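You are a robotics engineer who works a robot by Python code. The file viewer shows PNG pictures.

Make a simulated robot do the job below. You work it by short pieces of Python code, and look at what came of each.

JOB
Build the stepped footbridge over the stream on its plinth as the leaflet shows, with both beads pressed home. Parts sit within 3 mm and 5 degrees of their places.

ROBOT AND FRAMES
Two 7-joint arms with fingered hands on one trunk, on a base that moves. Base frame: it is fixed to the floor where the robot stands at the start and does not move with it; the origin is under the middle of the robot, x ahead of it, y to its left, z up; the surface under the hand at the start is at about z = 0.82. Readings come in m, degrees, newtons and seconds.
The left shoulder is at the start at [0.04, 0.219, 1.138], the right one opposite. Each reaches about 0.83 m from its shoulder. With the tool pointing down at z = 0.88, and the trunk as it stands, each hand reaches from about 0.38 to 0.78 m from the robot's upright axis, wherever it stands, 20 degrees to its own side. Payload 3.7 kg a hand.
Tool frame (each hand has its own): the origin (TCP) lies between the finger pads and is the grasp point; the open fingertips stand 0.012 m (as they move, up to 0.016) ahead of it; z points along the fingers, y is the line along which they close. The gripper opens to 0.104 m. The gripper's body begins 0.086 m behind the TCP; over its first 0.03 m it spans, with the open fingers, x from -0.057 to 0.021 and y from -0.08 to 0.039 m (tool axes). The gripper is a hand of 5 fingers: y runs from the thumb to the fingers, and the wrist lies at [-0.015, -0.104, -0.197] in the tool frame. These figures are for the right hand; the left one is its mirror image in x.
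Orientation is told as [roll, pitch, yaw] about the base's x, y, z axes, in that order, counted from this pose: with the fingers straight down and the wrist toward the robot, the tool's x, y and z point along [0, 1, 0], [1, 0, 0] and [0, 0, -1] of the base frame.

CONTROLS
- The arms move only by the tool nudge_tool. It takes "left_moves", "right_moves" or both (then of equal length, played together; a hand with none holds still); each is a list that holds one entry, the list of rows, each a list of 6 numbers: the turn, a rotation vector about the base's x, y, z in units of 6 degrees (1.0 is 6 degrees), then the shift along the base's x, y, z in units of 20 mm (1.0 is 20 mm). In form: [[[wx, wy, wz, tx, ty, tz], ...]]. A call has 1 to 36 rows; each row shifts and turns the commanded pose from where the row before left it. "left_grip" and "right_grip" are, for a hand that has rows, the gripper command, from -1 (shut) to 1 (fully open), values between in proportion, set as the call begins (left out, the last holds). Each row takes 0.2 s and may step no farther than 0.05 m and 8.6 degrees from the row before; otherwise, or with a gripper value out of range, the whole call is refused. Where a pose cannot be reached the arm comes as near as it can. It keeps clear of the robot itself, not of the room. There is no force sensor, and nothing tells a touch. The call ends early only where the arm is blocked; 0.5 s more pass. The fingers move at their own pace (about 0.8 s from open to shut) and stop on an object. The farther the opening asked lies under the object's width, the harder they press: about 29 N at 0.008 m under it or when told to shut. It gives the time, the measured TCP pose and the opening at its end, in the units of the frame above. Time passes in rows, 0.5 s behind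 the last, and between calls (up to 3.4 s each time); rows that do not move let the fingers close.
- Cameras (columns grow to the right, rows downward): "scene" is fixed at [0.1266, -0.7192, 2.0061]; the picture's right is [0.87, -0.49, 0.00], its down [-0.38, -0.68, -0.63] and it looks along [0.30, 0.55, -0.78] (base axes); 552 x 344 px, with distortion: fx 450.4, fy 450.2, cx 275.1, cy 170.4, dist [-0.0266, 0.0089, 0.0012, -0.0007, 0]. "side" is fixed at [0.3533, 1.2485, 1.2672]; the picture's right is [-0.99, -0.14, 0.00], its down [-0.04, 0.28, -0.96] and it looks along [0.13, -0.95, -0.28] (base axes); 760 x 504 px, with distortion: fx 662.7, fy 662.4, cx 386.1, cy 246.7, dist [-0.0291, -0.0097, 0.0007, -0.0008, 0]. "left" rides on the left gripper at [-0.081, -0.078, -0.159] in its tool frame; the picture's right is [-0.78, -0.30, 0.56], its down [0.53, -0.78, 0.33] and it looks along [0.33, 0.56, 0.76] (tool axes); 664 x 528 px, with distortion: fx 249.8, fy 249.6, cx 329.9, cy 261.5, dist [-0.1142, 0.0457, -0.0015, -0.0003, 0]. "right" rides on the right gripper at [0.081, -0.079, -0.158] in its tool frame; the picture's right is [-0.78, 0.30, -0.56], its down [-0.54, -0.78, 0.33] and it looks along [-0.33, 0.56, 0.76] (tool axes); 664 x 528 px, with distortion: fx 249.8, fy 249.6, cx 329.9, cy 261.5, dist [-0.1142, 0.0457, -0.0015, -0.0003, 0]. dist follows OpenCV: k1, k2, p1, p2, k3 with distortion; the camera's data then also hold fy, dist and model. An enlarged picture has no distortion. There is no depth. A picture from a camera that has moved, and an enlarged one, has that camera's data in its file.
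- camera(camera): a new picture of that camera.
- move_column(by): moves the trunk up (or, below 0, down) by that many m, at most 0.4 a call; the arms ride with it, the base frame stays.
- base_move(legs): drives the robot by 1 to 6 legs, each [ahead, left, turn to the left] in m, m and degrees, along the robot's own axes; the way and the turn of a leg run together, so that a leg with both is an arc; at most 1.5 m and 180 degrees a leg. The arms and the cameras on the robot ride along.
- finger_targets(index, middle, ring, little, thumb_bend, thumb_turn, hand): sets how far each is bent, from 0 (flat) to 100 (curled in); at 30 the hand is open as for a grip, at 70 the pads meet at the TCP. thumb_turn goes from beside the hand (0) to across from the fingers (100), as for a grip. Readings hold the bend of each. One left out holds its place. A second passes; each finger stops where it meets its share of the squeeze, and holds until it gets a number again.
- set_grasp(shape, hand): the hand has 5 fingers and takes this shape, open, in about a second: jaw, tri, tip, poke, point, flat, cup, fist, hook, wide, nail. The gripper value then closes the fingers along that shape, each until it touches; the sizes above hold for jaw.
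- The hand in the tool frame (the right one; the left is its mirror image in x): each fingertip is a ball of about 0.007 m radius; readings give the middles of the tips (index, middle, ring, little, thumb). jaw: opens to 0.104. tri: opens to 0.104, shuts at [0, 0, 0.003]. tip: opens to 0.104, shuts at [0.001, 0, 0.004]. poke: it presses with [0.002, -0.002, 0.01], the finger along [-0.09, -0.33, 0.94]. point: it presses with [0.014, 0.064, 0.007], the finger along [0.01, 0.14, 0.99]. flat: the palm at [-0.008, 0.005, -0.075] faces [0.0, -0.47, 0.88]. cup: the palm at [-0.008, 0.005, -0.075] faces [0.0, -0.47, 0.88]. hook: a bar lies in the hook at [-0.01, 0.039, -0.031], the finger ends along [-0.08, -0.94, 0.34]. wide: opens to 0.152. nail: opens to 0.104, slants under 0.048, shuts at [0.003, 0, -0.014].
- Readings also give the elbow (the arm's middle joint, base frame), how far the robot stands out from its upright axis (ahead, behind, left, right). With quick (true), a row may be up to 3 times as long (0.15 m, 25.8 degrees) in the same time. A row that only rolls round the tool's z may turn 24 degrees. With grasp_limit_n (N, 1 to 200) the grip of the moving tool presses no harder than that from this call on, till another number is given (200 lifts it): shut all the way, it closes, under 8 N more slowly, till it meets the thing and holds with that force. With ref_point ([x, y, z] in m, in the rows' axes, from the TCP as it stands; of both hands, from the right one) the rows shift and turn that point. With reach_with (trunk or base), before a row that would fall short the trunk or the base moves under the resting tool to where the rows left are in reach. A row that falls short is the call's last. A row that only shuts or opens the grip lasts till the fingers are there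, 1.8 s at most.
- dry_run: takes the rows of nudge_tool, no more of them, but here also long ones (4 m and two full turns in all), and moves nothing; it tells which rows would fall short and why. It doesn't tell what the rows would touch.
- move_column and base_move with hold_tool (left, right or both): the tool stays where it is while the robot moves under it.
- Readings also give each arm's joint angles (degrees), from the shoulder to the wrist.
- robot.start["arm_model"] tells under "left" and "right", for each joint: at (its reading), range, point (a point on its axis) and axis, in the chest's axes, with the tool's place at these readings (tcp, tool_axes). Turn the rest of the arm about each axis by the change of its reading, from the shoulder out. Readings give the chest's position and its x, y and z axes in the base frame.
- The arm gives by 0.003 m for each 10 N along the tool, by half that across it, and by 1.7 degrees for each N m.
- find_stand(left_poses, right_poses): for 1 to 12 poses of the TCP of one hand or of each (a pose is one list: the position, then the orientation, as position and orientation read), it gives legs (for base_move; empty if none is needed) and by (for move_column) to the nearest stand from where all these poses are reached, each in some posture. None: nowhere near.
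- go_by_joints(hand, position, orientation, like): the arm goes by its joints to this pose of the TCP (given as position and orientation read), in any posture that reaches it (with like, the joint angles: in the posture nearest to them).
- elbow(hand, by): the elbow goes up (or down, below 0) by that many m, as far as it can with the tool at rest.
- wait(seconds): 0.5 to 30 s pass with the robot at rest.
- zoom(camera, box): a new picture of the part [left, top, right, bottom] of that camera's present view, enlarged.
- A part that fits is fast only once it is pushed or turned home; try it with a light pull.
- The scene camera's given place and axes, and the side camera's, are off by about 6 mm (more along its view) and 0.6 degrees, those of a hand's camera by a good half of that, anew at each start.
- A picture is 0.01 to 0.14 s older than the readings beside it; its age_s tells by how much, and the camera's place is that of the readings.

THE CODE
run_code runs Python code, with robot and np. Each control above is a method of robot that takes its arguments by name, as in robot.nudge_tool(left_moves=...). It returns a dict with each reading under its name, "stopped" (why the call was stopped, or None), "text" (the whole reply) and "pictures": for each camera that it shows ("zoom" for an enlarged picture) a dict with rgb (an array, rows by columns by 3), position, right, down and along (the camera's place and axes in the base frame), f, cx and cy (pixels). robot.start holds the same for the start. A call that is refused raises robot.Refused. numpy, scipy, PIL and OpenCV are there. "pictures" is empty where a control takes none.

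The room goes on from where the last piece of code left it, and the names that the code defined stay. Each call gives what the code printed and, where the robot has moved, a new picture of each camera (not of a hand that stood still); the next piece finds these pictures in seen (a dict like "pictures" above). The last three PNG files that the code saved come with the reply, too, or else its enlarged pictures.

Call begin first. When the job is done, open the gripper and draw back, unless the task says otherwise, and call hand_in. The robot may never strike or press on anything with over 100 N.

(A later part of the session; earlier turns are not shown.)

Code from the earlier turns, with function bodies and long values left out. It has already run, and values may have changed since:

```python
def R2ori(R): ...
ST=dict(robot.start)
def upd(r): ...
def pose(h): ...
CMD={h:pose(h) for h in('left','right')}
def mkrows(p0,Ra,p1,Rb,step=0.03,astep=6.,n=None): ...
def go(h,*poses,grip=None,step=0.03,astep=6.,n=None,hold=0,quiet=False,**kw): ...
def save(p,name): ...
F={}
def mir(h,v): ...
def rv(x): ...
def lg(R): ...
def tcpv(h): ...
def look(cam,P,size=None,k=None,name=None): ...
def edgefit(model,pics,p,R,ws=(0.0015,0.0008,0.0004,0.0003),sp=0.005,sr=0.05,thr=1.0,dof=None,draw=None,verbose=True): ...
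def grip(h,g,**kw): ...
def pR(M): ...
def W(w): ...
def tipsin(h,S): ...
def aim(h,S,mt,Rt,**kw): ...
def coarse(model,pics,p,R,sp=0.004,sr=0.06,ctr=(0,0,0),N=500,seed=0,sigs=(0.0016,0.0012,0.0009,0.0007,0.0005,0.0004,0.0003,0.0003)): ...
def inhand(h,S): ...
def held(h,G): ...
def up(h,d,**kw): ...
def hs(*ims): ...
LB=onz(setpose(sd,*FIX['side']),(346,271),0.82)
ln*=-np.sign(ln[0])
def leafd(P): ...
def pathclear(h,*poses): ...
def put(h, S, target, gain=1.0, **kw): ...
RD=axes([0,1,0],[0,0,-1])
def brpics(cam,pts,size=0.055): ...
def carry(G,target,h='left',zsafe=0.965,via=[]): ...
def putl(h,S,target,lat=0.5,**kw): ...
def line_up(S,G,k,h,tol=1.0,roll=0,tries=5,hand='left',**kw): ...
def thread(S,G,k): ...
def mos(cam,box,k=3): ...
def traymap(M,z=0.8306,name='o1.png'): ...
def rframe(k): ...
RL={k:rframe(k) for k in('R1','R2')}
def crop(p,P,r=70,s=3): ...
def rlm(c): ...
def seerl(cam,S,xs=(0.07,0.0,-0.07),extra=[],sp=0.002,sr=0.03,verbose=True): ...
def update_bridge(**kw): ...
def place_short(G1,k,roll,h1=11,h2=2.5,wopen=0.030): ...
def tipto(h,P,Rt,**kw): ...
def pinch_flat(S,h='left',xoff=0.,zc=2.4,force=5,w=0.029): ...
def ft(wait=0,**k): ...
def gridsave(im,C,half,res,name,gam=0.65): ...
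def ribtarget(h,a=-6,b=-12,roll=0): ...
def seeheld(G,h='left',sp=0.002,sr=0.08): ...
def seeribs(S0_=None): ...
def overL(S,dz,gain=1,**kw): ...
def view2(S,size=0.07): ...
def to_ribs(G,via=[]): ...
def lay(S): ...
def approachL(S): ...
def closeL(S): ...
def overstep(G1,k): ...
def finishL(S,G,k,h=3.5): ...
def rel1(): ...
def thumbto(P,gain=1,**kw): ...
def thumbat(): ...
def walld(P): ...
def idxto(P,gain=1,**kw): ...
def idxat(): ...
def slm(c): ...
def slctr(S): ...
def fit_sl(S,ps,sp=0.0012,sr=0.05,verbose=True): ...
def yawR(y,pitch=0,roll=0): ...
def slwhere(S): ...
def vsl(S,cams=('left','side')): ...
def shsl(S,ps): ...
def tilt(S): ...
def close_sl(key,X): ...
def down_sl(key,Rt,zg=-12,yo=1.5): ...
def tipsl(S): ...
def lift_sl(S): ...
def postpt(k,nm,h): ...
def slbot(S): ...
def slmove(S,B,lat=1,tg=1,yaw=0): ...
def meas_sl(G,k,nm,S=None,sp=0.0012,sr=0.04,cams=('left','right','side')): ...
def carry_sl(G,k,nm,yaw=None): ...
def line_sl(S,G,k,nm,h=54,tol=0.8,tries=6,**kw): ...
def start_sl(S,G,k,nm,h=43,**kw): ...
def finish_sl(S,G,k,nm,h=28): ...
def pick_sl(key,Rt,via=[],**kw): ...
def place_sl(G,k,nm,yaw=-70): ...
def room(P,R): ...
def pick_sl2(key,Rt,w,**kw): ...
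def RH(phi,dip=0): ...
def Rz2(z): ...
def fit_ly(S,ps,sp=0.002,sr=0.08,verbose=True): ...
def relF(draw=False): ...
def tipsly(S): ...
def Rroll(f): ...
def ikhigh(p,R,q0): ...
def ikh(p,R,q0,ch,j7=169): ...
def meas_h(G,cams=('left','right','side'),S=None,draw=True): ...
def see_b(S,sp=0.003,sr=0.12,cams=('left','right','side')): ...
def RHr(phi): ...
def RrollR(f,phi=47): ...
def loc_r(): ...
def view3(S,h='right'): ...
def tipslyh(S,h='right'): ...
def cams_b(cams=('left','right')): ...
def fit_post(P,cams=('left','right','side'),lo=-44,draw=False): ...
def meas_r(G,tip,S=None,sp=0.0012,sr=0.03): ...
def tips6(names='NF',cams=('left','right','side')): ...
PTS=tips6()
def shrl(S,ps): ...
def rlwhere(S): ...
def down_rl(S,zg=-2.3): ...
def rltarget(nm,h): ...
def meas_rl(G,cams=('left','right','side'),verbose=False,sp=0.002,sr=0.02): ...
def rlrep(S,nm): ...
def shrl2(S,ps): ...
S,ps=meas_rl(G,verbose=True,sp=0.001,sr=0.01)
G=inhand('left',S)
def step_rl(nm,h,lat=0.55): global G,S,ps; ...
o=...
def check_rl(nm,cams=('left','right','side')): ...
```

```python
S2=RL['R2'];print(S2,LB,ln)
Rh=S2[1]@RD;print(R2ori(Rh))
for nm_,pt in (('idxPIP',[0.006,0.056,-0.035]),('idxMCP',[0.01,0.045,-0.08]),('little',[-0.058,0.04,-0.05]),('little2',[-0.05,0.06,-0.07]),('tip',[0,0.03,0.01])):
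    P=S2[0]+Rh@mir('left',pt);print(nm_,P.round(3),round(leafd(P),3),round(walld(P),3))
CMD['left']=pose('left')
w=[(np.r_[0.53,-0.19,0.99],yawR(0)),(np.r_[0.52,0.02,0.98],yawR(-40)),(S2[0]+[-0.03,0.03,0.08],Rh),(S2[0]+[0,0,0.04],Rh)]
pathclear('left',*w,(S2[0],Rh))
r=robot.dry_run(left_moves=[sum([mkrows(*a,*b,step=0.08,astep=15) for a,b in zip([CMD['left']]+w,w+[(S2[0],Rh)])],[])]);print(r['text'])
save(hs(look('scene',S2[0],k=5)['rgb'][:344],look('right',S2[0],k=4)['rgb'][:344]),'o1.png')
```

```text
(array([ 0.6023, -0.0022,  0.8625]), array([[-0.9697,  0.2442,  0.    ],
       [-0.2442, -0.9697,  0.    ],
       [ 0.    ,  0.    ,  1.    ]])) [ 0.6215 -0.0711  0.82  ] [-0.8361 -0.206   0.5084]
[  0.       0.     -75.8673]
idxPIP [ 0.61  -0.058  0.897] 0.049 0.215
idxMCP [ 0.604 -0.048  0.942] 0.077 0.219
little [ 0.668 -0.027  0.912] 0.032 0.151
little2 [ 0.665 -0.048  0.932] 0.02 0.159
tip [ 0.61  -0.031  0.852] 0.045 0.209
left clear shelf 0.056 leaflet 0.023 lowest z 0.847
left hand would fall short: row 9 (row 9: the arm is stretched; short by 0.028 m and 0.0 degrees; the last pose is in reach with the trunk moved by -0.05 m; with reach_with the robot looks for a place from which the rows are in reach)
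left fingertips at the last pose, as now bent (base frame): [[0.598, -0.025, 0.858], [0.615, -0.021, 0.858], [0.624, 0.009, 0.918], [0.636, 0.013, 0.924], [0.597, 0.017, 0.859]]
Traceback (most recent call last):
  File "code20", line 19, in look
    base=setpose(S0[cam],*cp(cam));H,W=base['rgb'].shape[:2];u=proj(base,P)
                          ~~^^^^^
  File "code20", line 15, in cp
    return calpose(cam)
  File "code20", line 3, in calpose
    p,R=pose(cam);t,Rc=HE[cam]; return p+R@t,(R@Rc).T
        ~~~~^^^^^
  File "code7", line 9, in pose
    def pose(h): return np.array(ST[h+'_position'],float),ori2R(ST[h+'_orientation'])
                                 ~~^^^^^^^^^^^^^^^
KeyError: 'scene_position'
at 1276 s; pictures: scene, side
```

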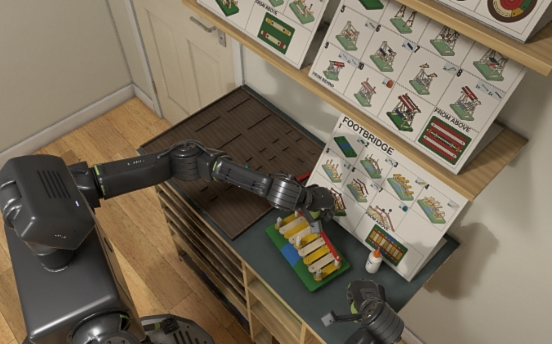

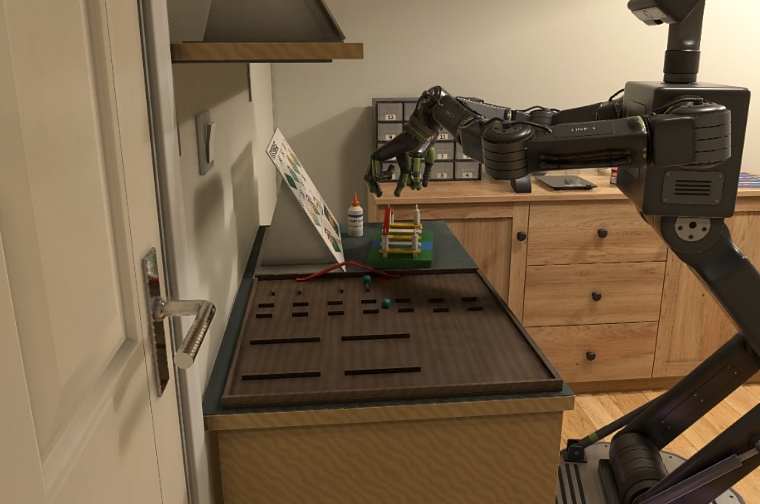

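```python
go('left',(np.r_[0.545,-0.205,0.99],None),(np.r_[0.52,0.02,0.98],yawR(-40)),step=0.025,astep=5)
print({k:v for k,v in ST.items() if 'chest' in k or 'elbow' in k or 'column' in k})
r=upd(robot.move_column(by=-0.06,hold_tool='both'));print(r['text'][:600])
for h in('left','right'): CMD[h]=pose(h)
w=[(S2[0]+[-0.03,0.03,0.08],Rh),(S2[0]+[0,0,0.04],Rh)]
r=robot.dry_run(left_moves=[sum([mkrows(*a,*b,step=0.08,astep=15) for a,b in zip([CMD['left']]+w,w+[(S2[0]+[0.01,0,-0.005],Rh)])],[])]);print(r['text'])
```

```text
left at [0.5153 0.0194 0.9788] [0.2, -0.1, -40.4] err mm [-4.7 -0.6 -1.2] deg [ 0.1 -0.2 -0.4] w 0.0253
{'left_elbow': [0.2221, 0.2628, 1.0766], 'right_elbow': [0.1771, -0.6105, 1.0744], 'chest position': [-0.0573, -0.1511, 1.1359], 'chest axes': [[1.0, 0.0002, -0.0027], [-0.0002, 1.0, 0.0006], [0.0027, -0.0006, 1.0]]}
time: 1280.3
left_position: [0.5157, 0.0191, 0.9793]
left_orientation: [0.2, -0.1, -40.3]
left_gripper_width: 0.0253
left_shape: tri
left_bend: [60.0, 60.0, 95.0, 96.0, 61.0, 100.0]
left_fingertips: [[-0.0093, 0.0198, 0.0048], [0.009, 0.0199, 0.0047], [0.0252, -0.0068, -0.056], [0.0359, -0.0082, -0.0621], [0.0004, -0.0208, 0.0028]]
left_joint angles: [81.8, 39.5, -57.3, 85.2, 79.5, -79.5, 1.1]
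left_elbow: [0.2326, 0.2581, 1.0506]
right_position: [0.5002, -0.4548, 0.9364]
right_orientation: [0.0, 0.0, 60.5]
right_gripper_width: 0.0273
right_shape: tri
right_bend: [61.0, 60.0, 95.0, 96.0, 59.0, 
left hand would fall short: row 4, 5 (row 4: joint 4 at its end (1 is at the shoulder); short by 0.004 m and 0.0 degrees; no clear posture reaches the last pose from here; it does with the base 0.1 m ahead and 0.0 to the left; it does with the tool turned by [7.0, -29.0, 0.0] degrees about the base axes; with reach_with the robot looks for a place from which the rows are in reach)
left fingertips at the last pose, as now bent (base frame): [[0.609, -0.025, 0.853], [0.627, -0.02, 0.853], [0.636, 0.01, 0.913], [0.647, 0.014, 0.919], [0.608, 0.017, 0.854]]
at 1280 s; pictures: scene, left, side
```

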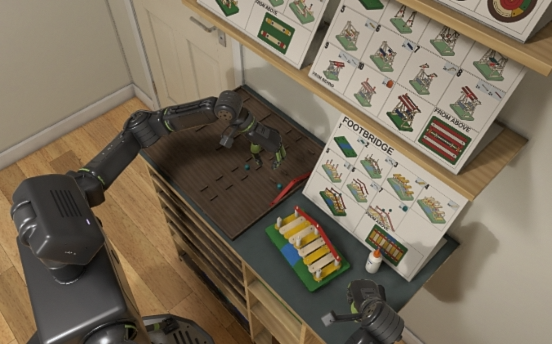

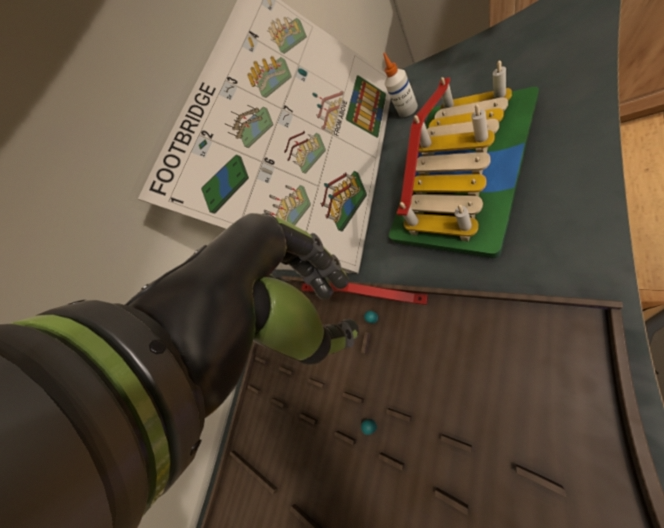

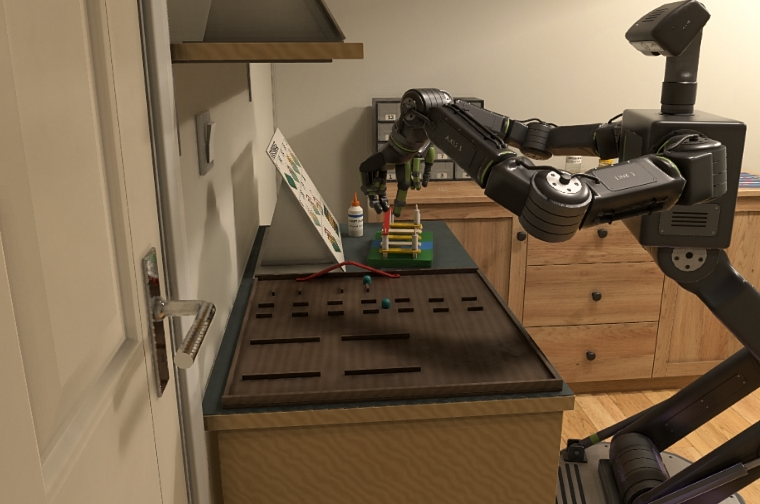

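```python
r=upd(robot.move_column(by=0.04,hold_tool='both'));print(r['stopped'])
r=upd(robot.base_move(legs=[[0.07,0,0]],hold_tool='both'));print(r['stopped'],ST['chest position'],ST['left_joint angles'],ST['right_joint angles'])
for h in('left','right'): CMD[h]=pose(h);print(CMD[h][0])
w=[(S2[0]+[-0.03,0.03,0.08],Rh),(S2[0]+[0,0,0.04],Rh),(S2[0]+[0.015,0,-0.005],Rh),(S2[0]+[0,0,0.06],Rh),(np.r_[0.48,0.02,0.99],yawR(-20)),(np.r_[0.486,-0.215,0.99],yawR(4)),(np.r_[0.486,-0.215,0.925],yawR(4))]
r=robot.dry_run(left_moves=[sum([mkrows(*a,*b,step=0.08,astep=15) for a,b in zip([CMD['left']]+w,w)],[])]);print(r['text'])
```

```text
None
None [0.0116, -0.1514, 1.1152] [73.2, 49.3, -55.8, 105.7, 77.2, -76.9, 11.1] [63.6, 63.9, -50.7, 92.8, 101.0, -75.4, -36.7]
[0.5161 0.0184 0.9778]
[ 0.5006 -0.4553  0.9359]
every row is in reach
left fingertips at the last pose, as now bent (base frame): [[0.507, -0.223, 0.921], [0.505, -0.205, 0.922], [0.477, -0.191, 0.982], [0.475, -0.179, 0.988], [0.465, -0.217, 0.923]]
at 1284 s; pictures: scene, side
```

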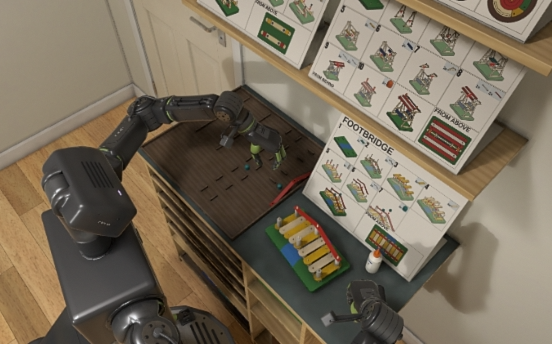

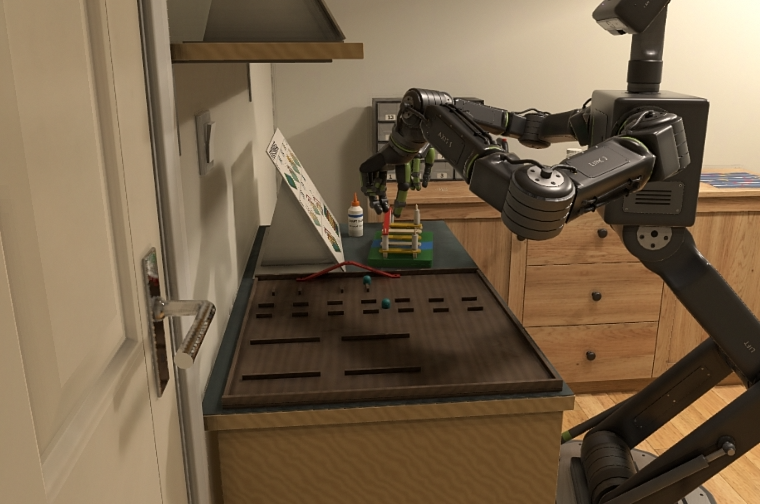

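```python
grip('left',W(0.023))
w=[(S2[0]+[-0.03,0.03,0.09],Rh),(S2[0]+[0,0,0.045],Rh)]
pathclear('left',*w);go('left',*w,step=0.02,astep=5)
VERB=True
pb=brpics('left',[(-70,0,25),(0,-10,35),(70,0,25)],0.06);VERB=False
print((tcpv('left')[0]-pose('left')[0])*1000)
X,ps=seerl('left',S2,xs=(0.085,0.03,-0.09),sp=0.0015,sr=0.015,extra=[look('side',S2[0]-[0,0,0.015],k=5)])
print(X[0],np.degrees(lg(X[1]@S2[1].T)),tipsin('left',X).tolist());shrl2(X,ps)
```

```text
left clear shelf 0.047 leaflet 0.042 lowest z 0.892
left at [ 0.6023 -0.0026  0.9056] [-0.3, 0.2, -76.0] err mm [ 0.  -0.4 -1.9] deg [ 0.1  0.3 -0.1] w 0.024
edgefit inl 2078/6664 med 0.137 mm d [-0.1   0.28  0.12] [0.11 0.03 0.01]
[ 0.8628 -1.9738  0.5059]
edgefit inl 490/886 med 0.100 mm d [ 0.02 -0.11 -0.03] [-0.15 -0.01 -0.07]
[ 0.6025 -0.0031  0.8622] [-0.0841  0.025  -0.12  ] [[9.1, 19.7, 40.2], [-9.5, 19.3, 39.1], [-25.3, -5.2, 98.2], [-36.8, -6.1, 105.6], [-0.4, -18.8, 40.7]]
at 1288 s; pictures: scene, left, side, o1.png
```

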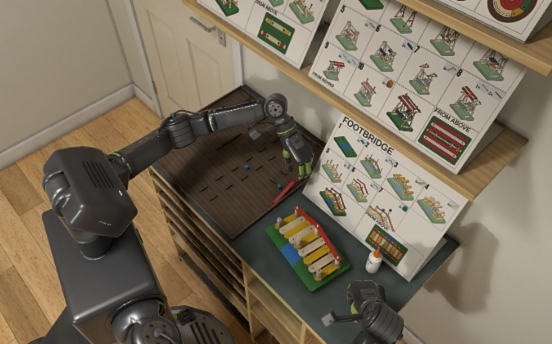

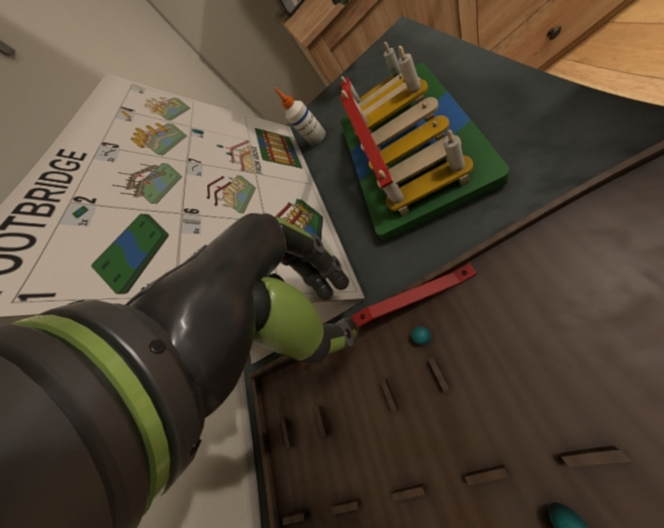

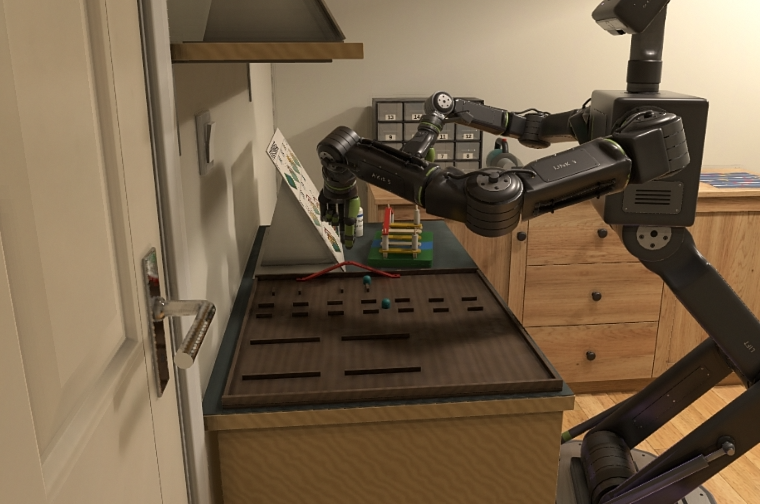

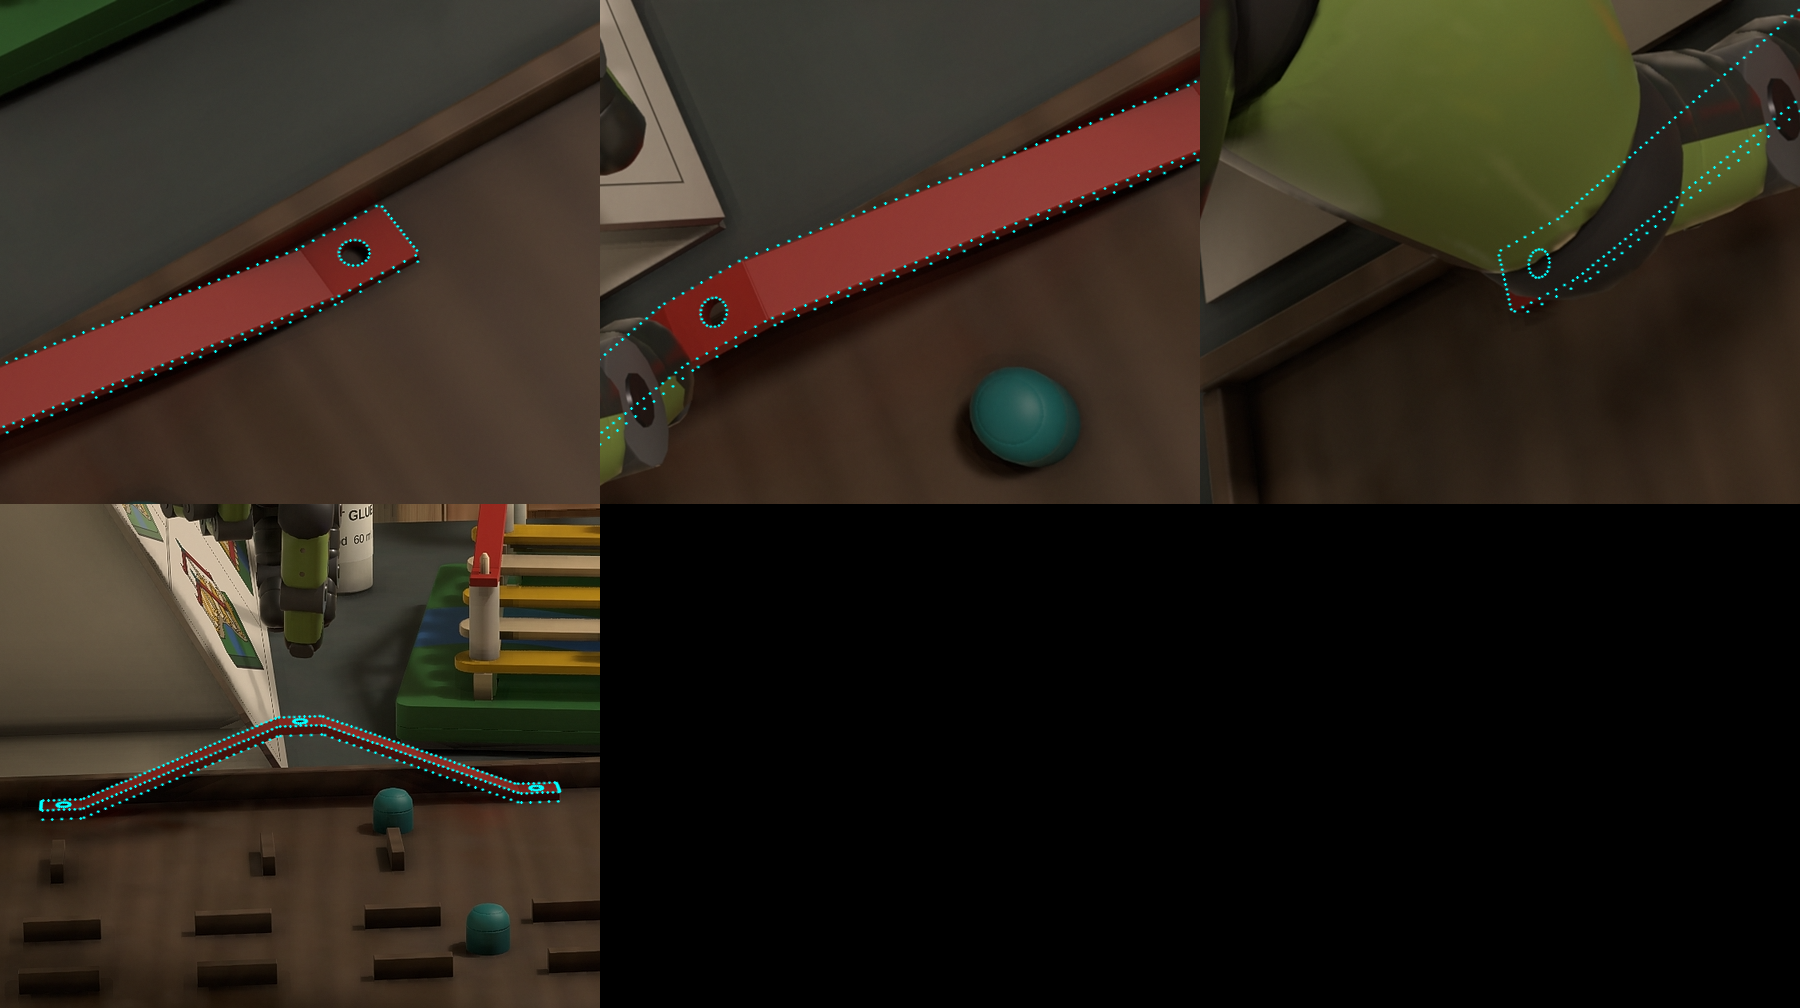

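```python
def loc(c='left'): brpics(c,[(-70,0,25),(0,-10,35),(70,0,25)],0.06)
def rel(X):
    loc();ps=[look('left',X[0]+X[1]@np.array([x,0,z]),0.04) for x,z in((0.085,-0.028),(0.02,0),(-0.096,-0.032))]
    return edgefit(rlm,ps,*X,ws=(0.0008,0.0004,0.0003),sp=0.001,sr=0.001,verbose=False),ps
XR=X;zg=-2.5
for z,st,g in((11,0.008,1),(zg+2.5,0.004,1),(zg,0.003,0.8)):
    aim('left',X,[0,0,z],RD,step=st,gain=g,quiet=True);X,ps=rel(XR);print(tipsin('left',X)[[0,1,4]].tolist(),((X[0]-XR[0])*1000).round(1))
for i in range(3):
    tp=tipsin('left',X)[[0,1,4]];m=(tp[:2].mean(0)+tp[2])/2
    if abs(m[0])<1.2 and abs(m[1])<1.2 and abs(m[2]-zg)<0.7: break
    aim('left',X,[0,0,zg],RD,gain=0.6,quiet=True);X,ps=rel(XR);print(tipsin('left',X)[[0,1,4]].tolist())
shrl2(X,ps+[look('side',X[0],k=6.5),look('right',X[0]+[0.03,0,0.03],k=5)])
```

```text
[[8.9, 18.2, 12.5], [-9.7, 17.8, 11.5], [-0.6, -20.3, 12.7]] [-0.1  0.  -0. ]
[[8.9, 19.5, 0.6], [-9.7, 19.1, -0.3], [-0.5, -19.0, 1.2]] [-0.1 -0.1 -0.3]
[[9.0, 18.8, -2.7], [-9.6, 18.4, -3.6], [-0.5, -19.7, -2.2]] [-0.1  0.   0.1]
at 1290 s; pictures: scene, left, side, o1.png
```

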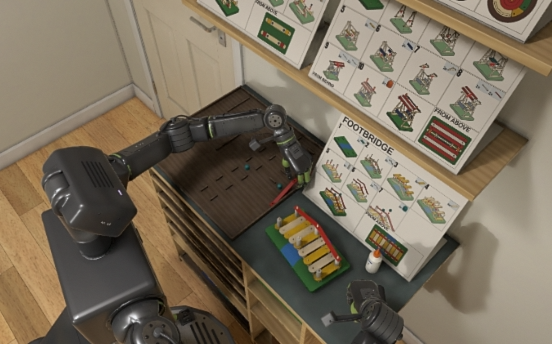

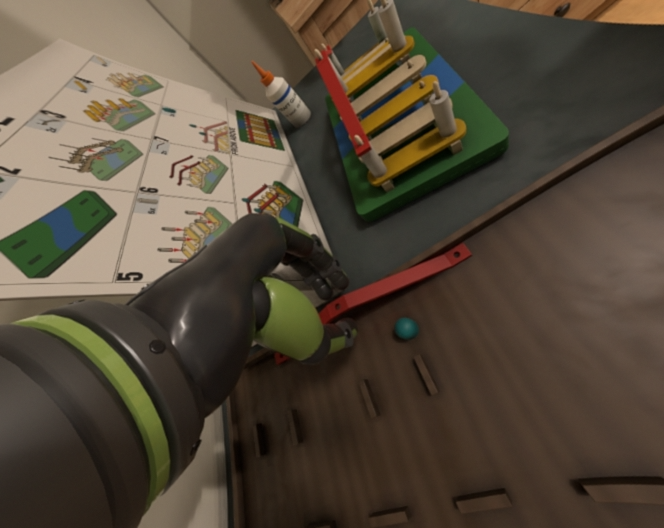

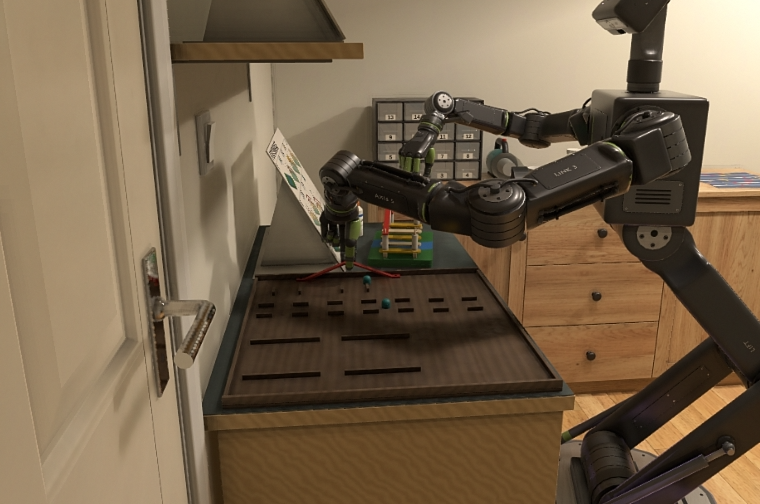

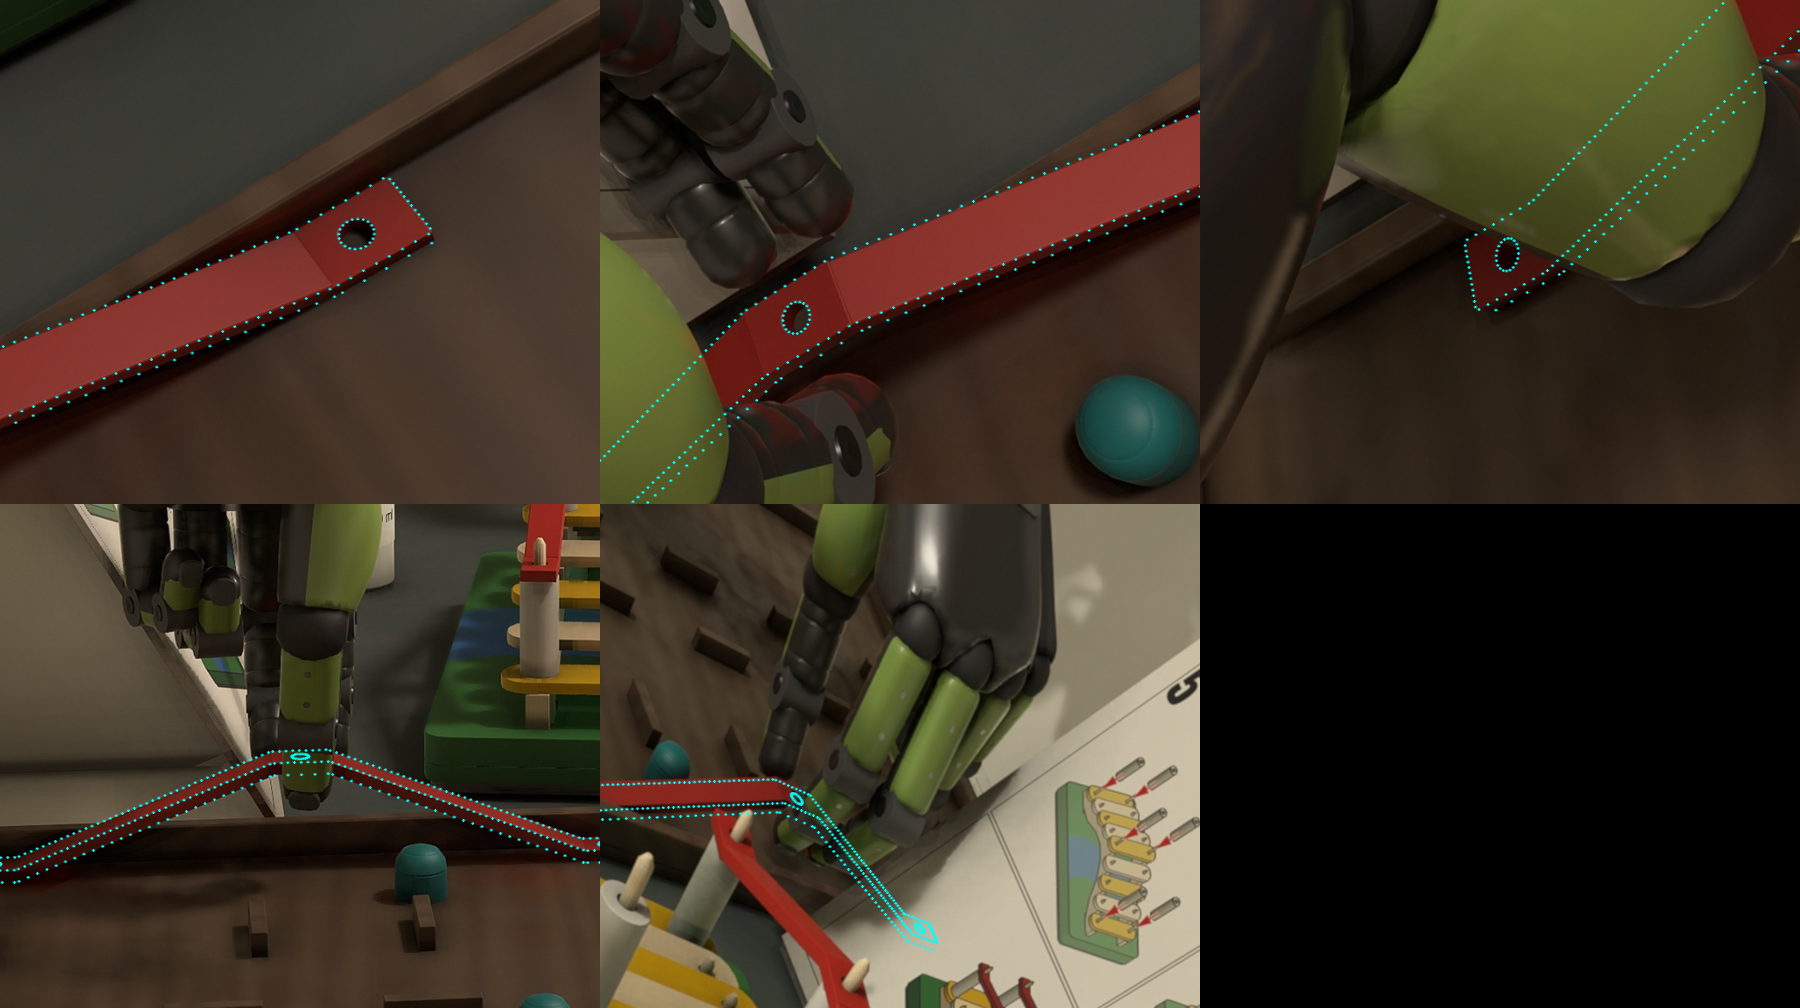

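```python
G0=inhand('left',X)
for n in('R2a','R2m','R2b'): F.pop(n)
for w in (0.016,0.011,0.005):
    grip('left',W(w),grasp_limit_n=6); upd(robot.wait(seconds=0.6))
def relh(G,side=True):
    loc();S=held('left',G);ps=[look('left',S[0]+S[1]@np.array([x,0,z]),0.04) for x,z in((0.085,-0.028),(0.02,0),(-0.096,-0.032))]
    if side: ps+=[look('side',S[0]-[0,0,0.015],k=5)]
    S=coarse(rlm,ps,*S,sp=0.001,sr=0.02,N=300);S=edgefit(rlm,ps,*S,ws=(0.0008,0.0004,0.0003))
    print(S[0],np.degrees(lg(S2[1].T@S[1])).round(2),tipsin('left',S)[[0,1,4]].tolist(),ST['left_gripper_width']);return S,ps
S,ps=relh(G0);G=inhand('left',S)
up('left',[0,0.001,0.009],step=0.003,quiet=True)
S,ps=relh(G);G=inhand('left',S);shrl2(S,ps)
```

```text
edgefit inl 428/868 med 0.104 mm d [ 0.12 -0.26 -0.03] [ 0.49  0.24 -0.06]
[ 0.603 -0.005  0.863] [-2.71 -0.03 -0.53] [[8.4, 12.0, -2.6], [-8.3, 11.8, -2.3], [0.4, -12.1, -2.2]] 0.0132
edgefit inl 442/866 med 0.101 mm d [-0.03 -0.07 -0.  ] [-0.04  0.04 -0.05]
[ 0.6029 -0.0047  0.873 ] [-2.66 -0.   -0.52] [[8.6, 12.8, -2.6], [-8.3, 11.8, -2.4], [0.3, -12.1, -2.3]] 0.0132
at 1296 s; pictures: scene, left, side, o1.png
```

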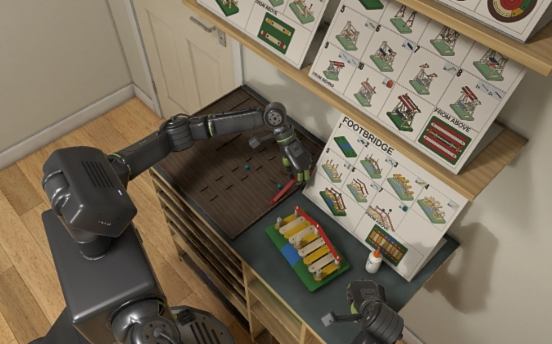

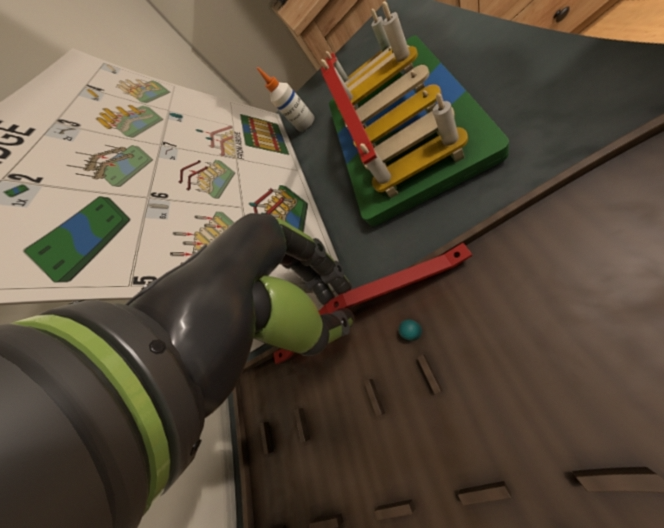

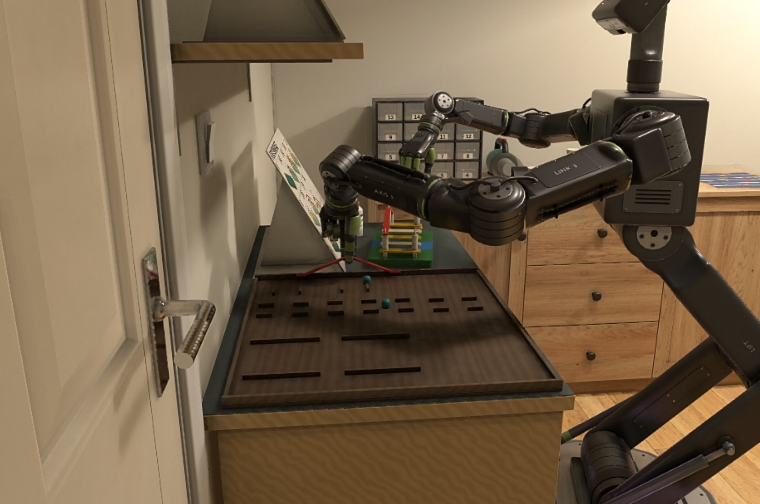

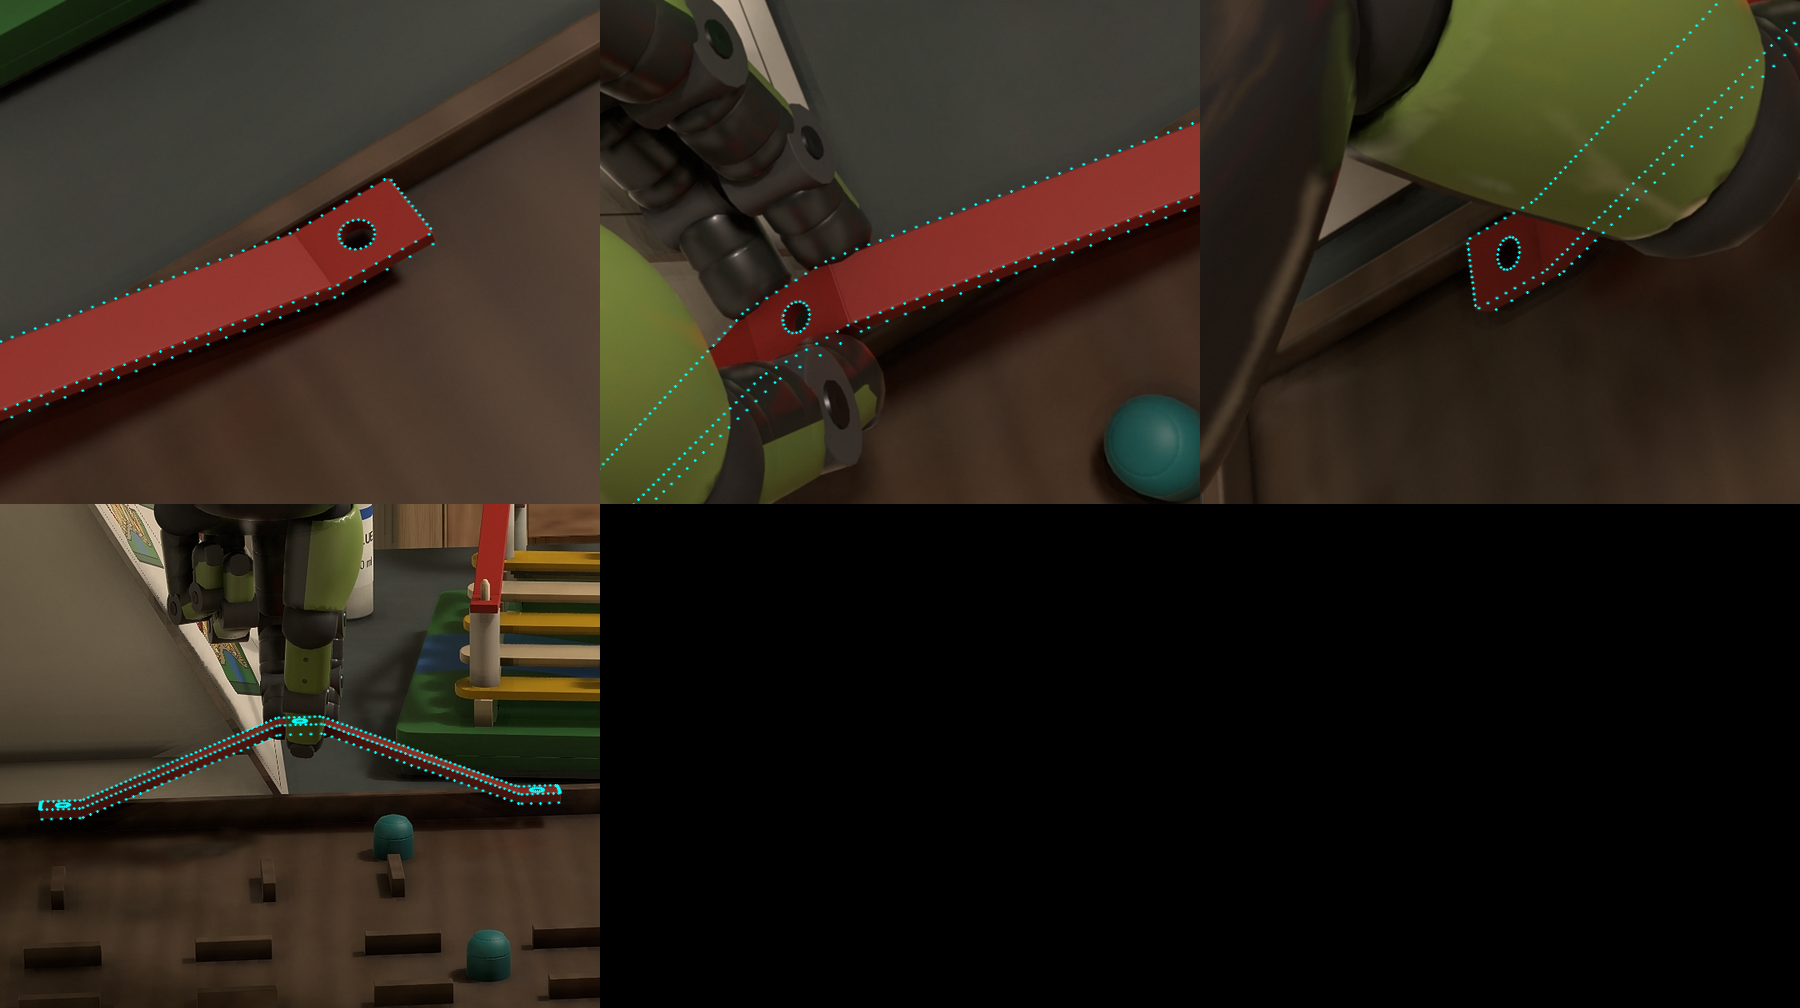

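```python
p0_,R0_=CMD['left']
tg=pR(rltarget('N',29)@np.linalg.inv(G));print(tg[0],R2ori(tg[1]))
w=[(p0_+[0,0.003,0.04],R0_),(np.array([0.55,0.05,0.97]),R0_),(np.array([0.50,0.05,0.995]),yawR(-35)),(np.r_[0.485,-0.05,0.995],tg[1]),(np.r_[tg[0][:2],0.995],tg[1]),tg]
c=pathclear('left',*w)
r=robot.dry_run(left_moves=[sum([mkrows(*a,*b,step=0.08,astep=15) for a,b in zip([CMD['left']]+w[:-1],w)],[])]);print(r['text'][:200])
if 'every row' in r['text'] and min(c[:2])>0.015:
    go('left',w[0],step=0.008,quiet=True)
    go('left',*w[1:-1],step=0.015,astep=3.5)
    go('left',(tg[0]+[0,0,0.005],tg[1]),step=0.008)
    S,ps=meas_rl(G,verbose=True,sp=0.001,sr=0.015);G=inhand('left',S);rlrep(S,'N');shrl2(S,ps)
```

```text
[ 0.4849 -0.2151  0.9575] [ 0.3538 -2.4486  4.3481]
left clear shelf 0.036 leaflet 0.028 lowest z 0.857
every row is in reach
left fingertips at the last pose, as now bent (base frame): [[0.498, -0.223, 0.955], [0.497, -0.206, 0.956], [0.475, -0.191, 1.023], [0.474, -0.179, 1.028], [0.474, -0.216, 0.956
left at [ 0.4833 -0.2149  0.9942] [0.5, -2.3, 4.2] err mm [-1.6  0.2 -0.8] deg [ 0.1  0.2 -0.1] w 0.0129
left at [ 0.4818 -0.2153  0.9641] [0.6, -2.4, 4.2] err mm [-3.1 -0.2  1.6] deg [ 0.2  0.1 -0.1] w 0.0129
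edgefit inl 362/1175 med 0.168 mm d [0.3  0.03 0.05] [-0.09  0.75 -0.03]
hole underside - tip [[-1.77, -3.62, 20.83], [-2.08, -2.08, 22.47], [-0.87, -2.26, 24.15]] rot [-2.01 -0.99  0.27] tips [[9.0, 12.3, -2.5], [-8.5, 12.0, -2.1], [0.0, -11.6, -3.2]]
at 1309 s; pictures: scene, left, side, o1.png
```

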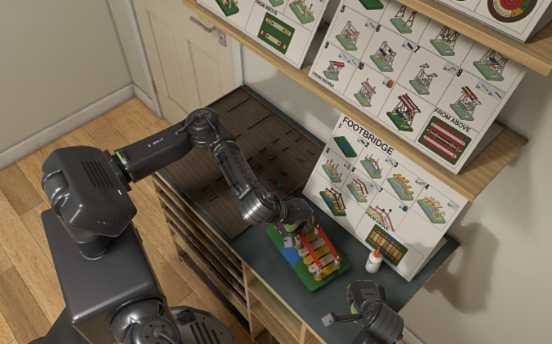

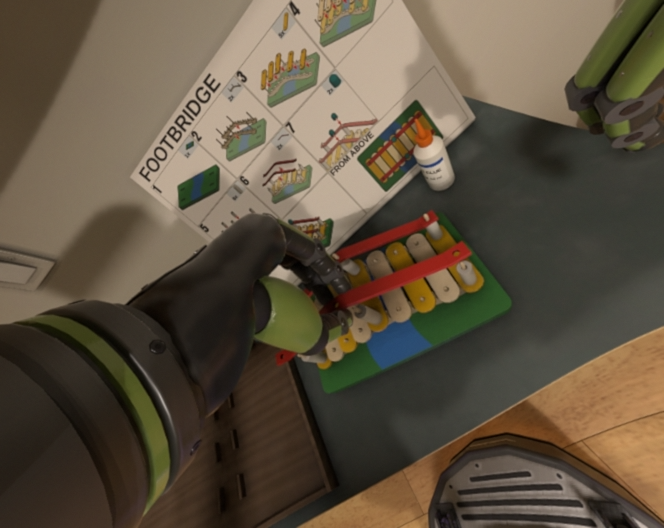

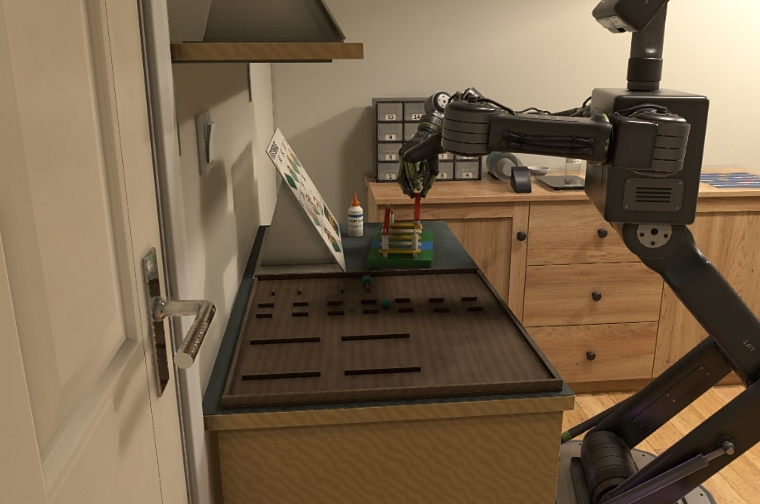

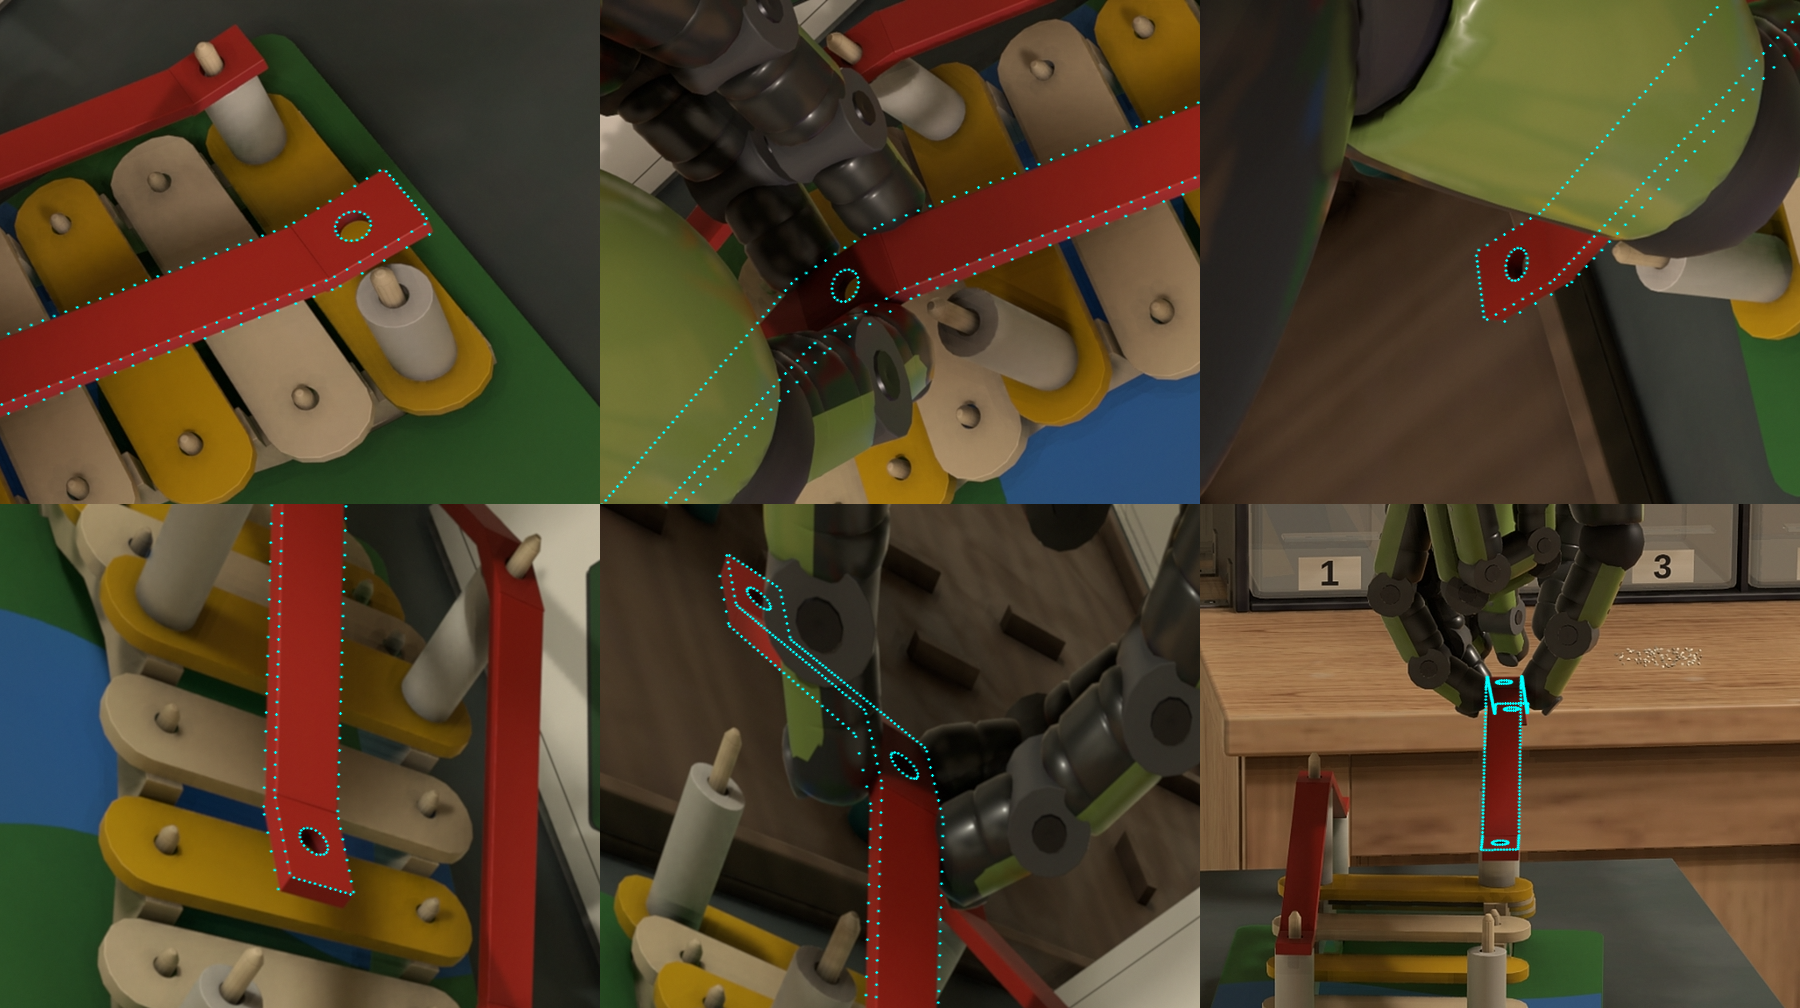

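```python
old=dict(PTS);new=tips6('N')
for k,v in new.items():
    if np.linalg.norm(v-old[k])<0.0012: PTS[k]=(v+old[k])/2
put('left',S,rltarget('N',20),step=0.004,astep=1)
S,ps=meas_rl(G,verbose=True,sp=0.001,sr=0.01);G=inhand('left',S);o=rlrep(S,'N');shrl2(S,ps)
```

```text
1 N [-95.29 -31.43  62.5 ]; 5 N [ -0.3  -31.17  94.5 ]; 9 N [ 95.72 -31.56  62.5 ]; 
left at [ 0.4865 -0.2162  0.9472] [1.1, -4.2, 4.1] err mm [-0.4  0.7 -0.3] deg [-0.3  0.2  0.1] w 0.0129
edgefit inl 402/1167 med 0.160 mm d [ 0.15 -0.02  0.  ] [-0.06  0.38 -0.02]
hole underside - tip [[-0.15, 1.43, 6.24], [0.25, 1.74, 6.94], [0.8, 2.45, 7.63]] rot [-0.15 -0.41  0.23] tips [[9.0, 12.2, -2.1], [-8.5, 11.9, -1.7], [0.1, -11.7, -2.9]]
at 1310 s; pictures: scene, left, side, o1.png
```

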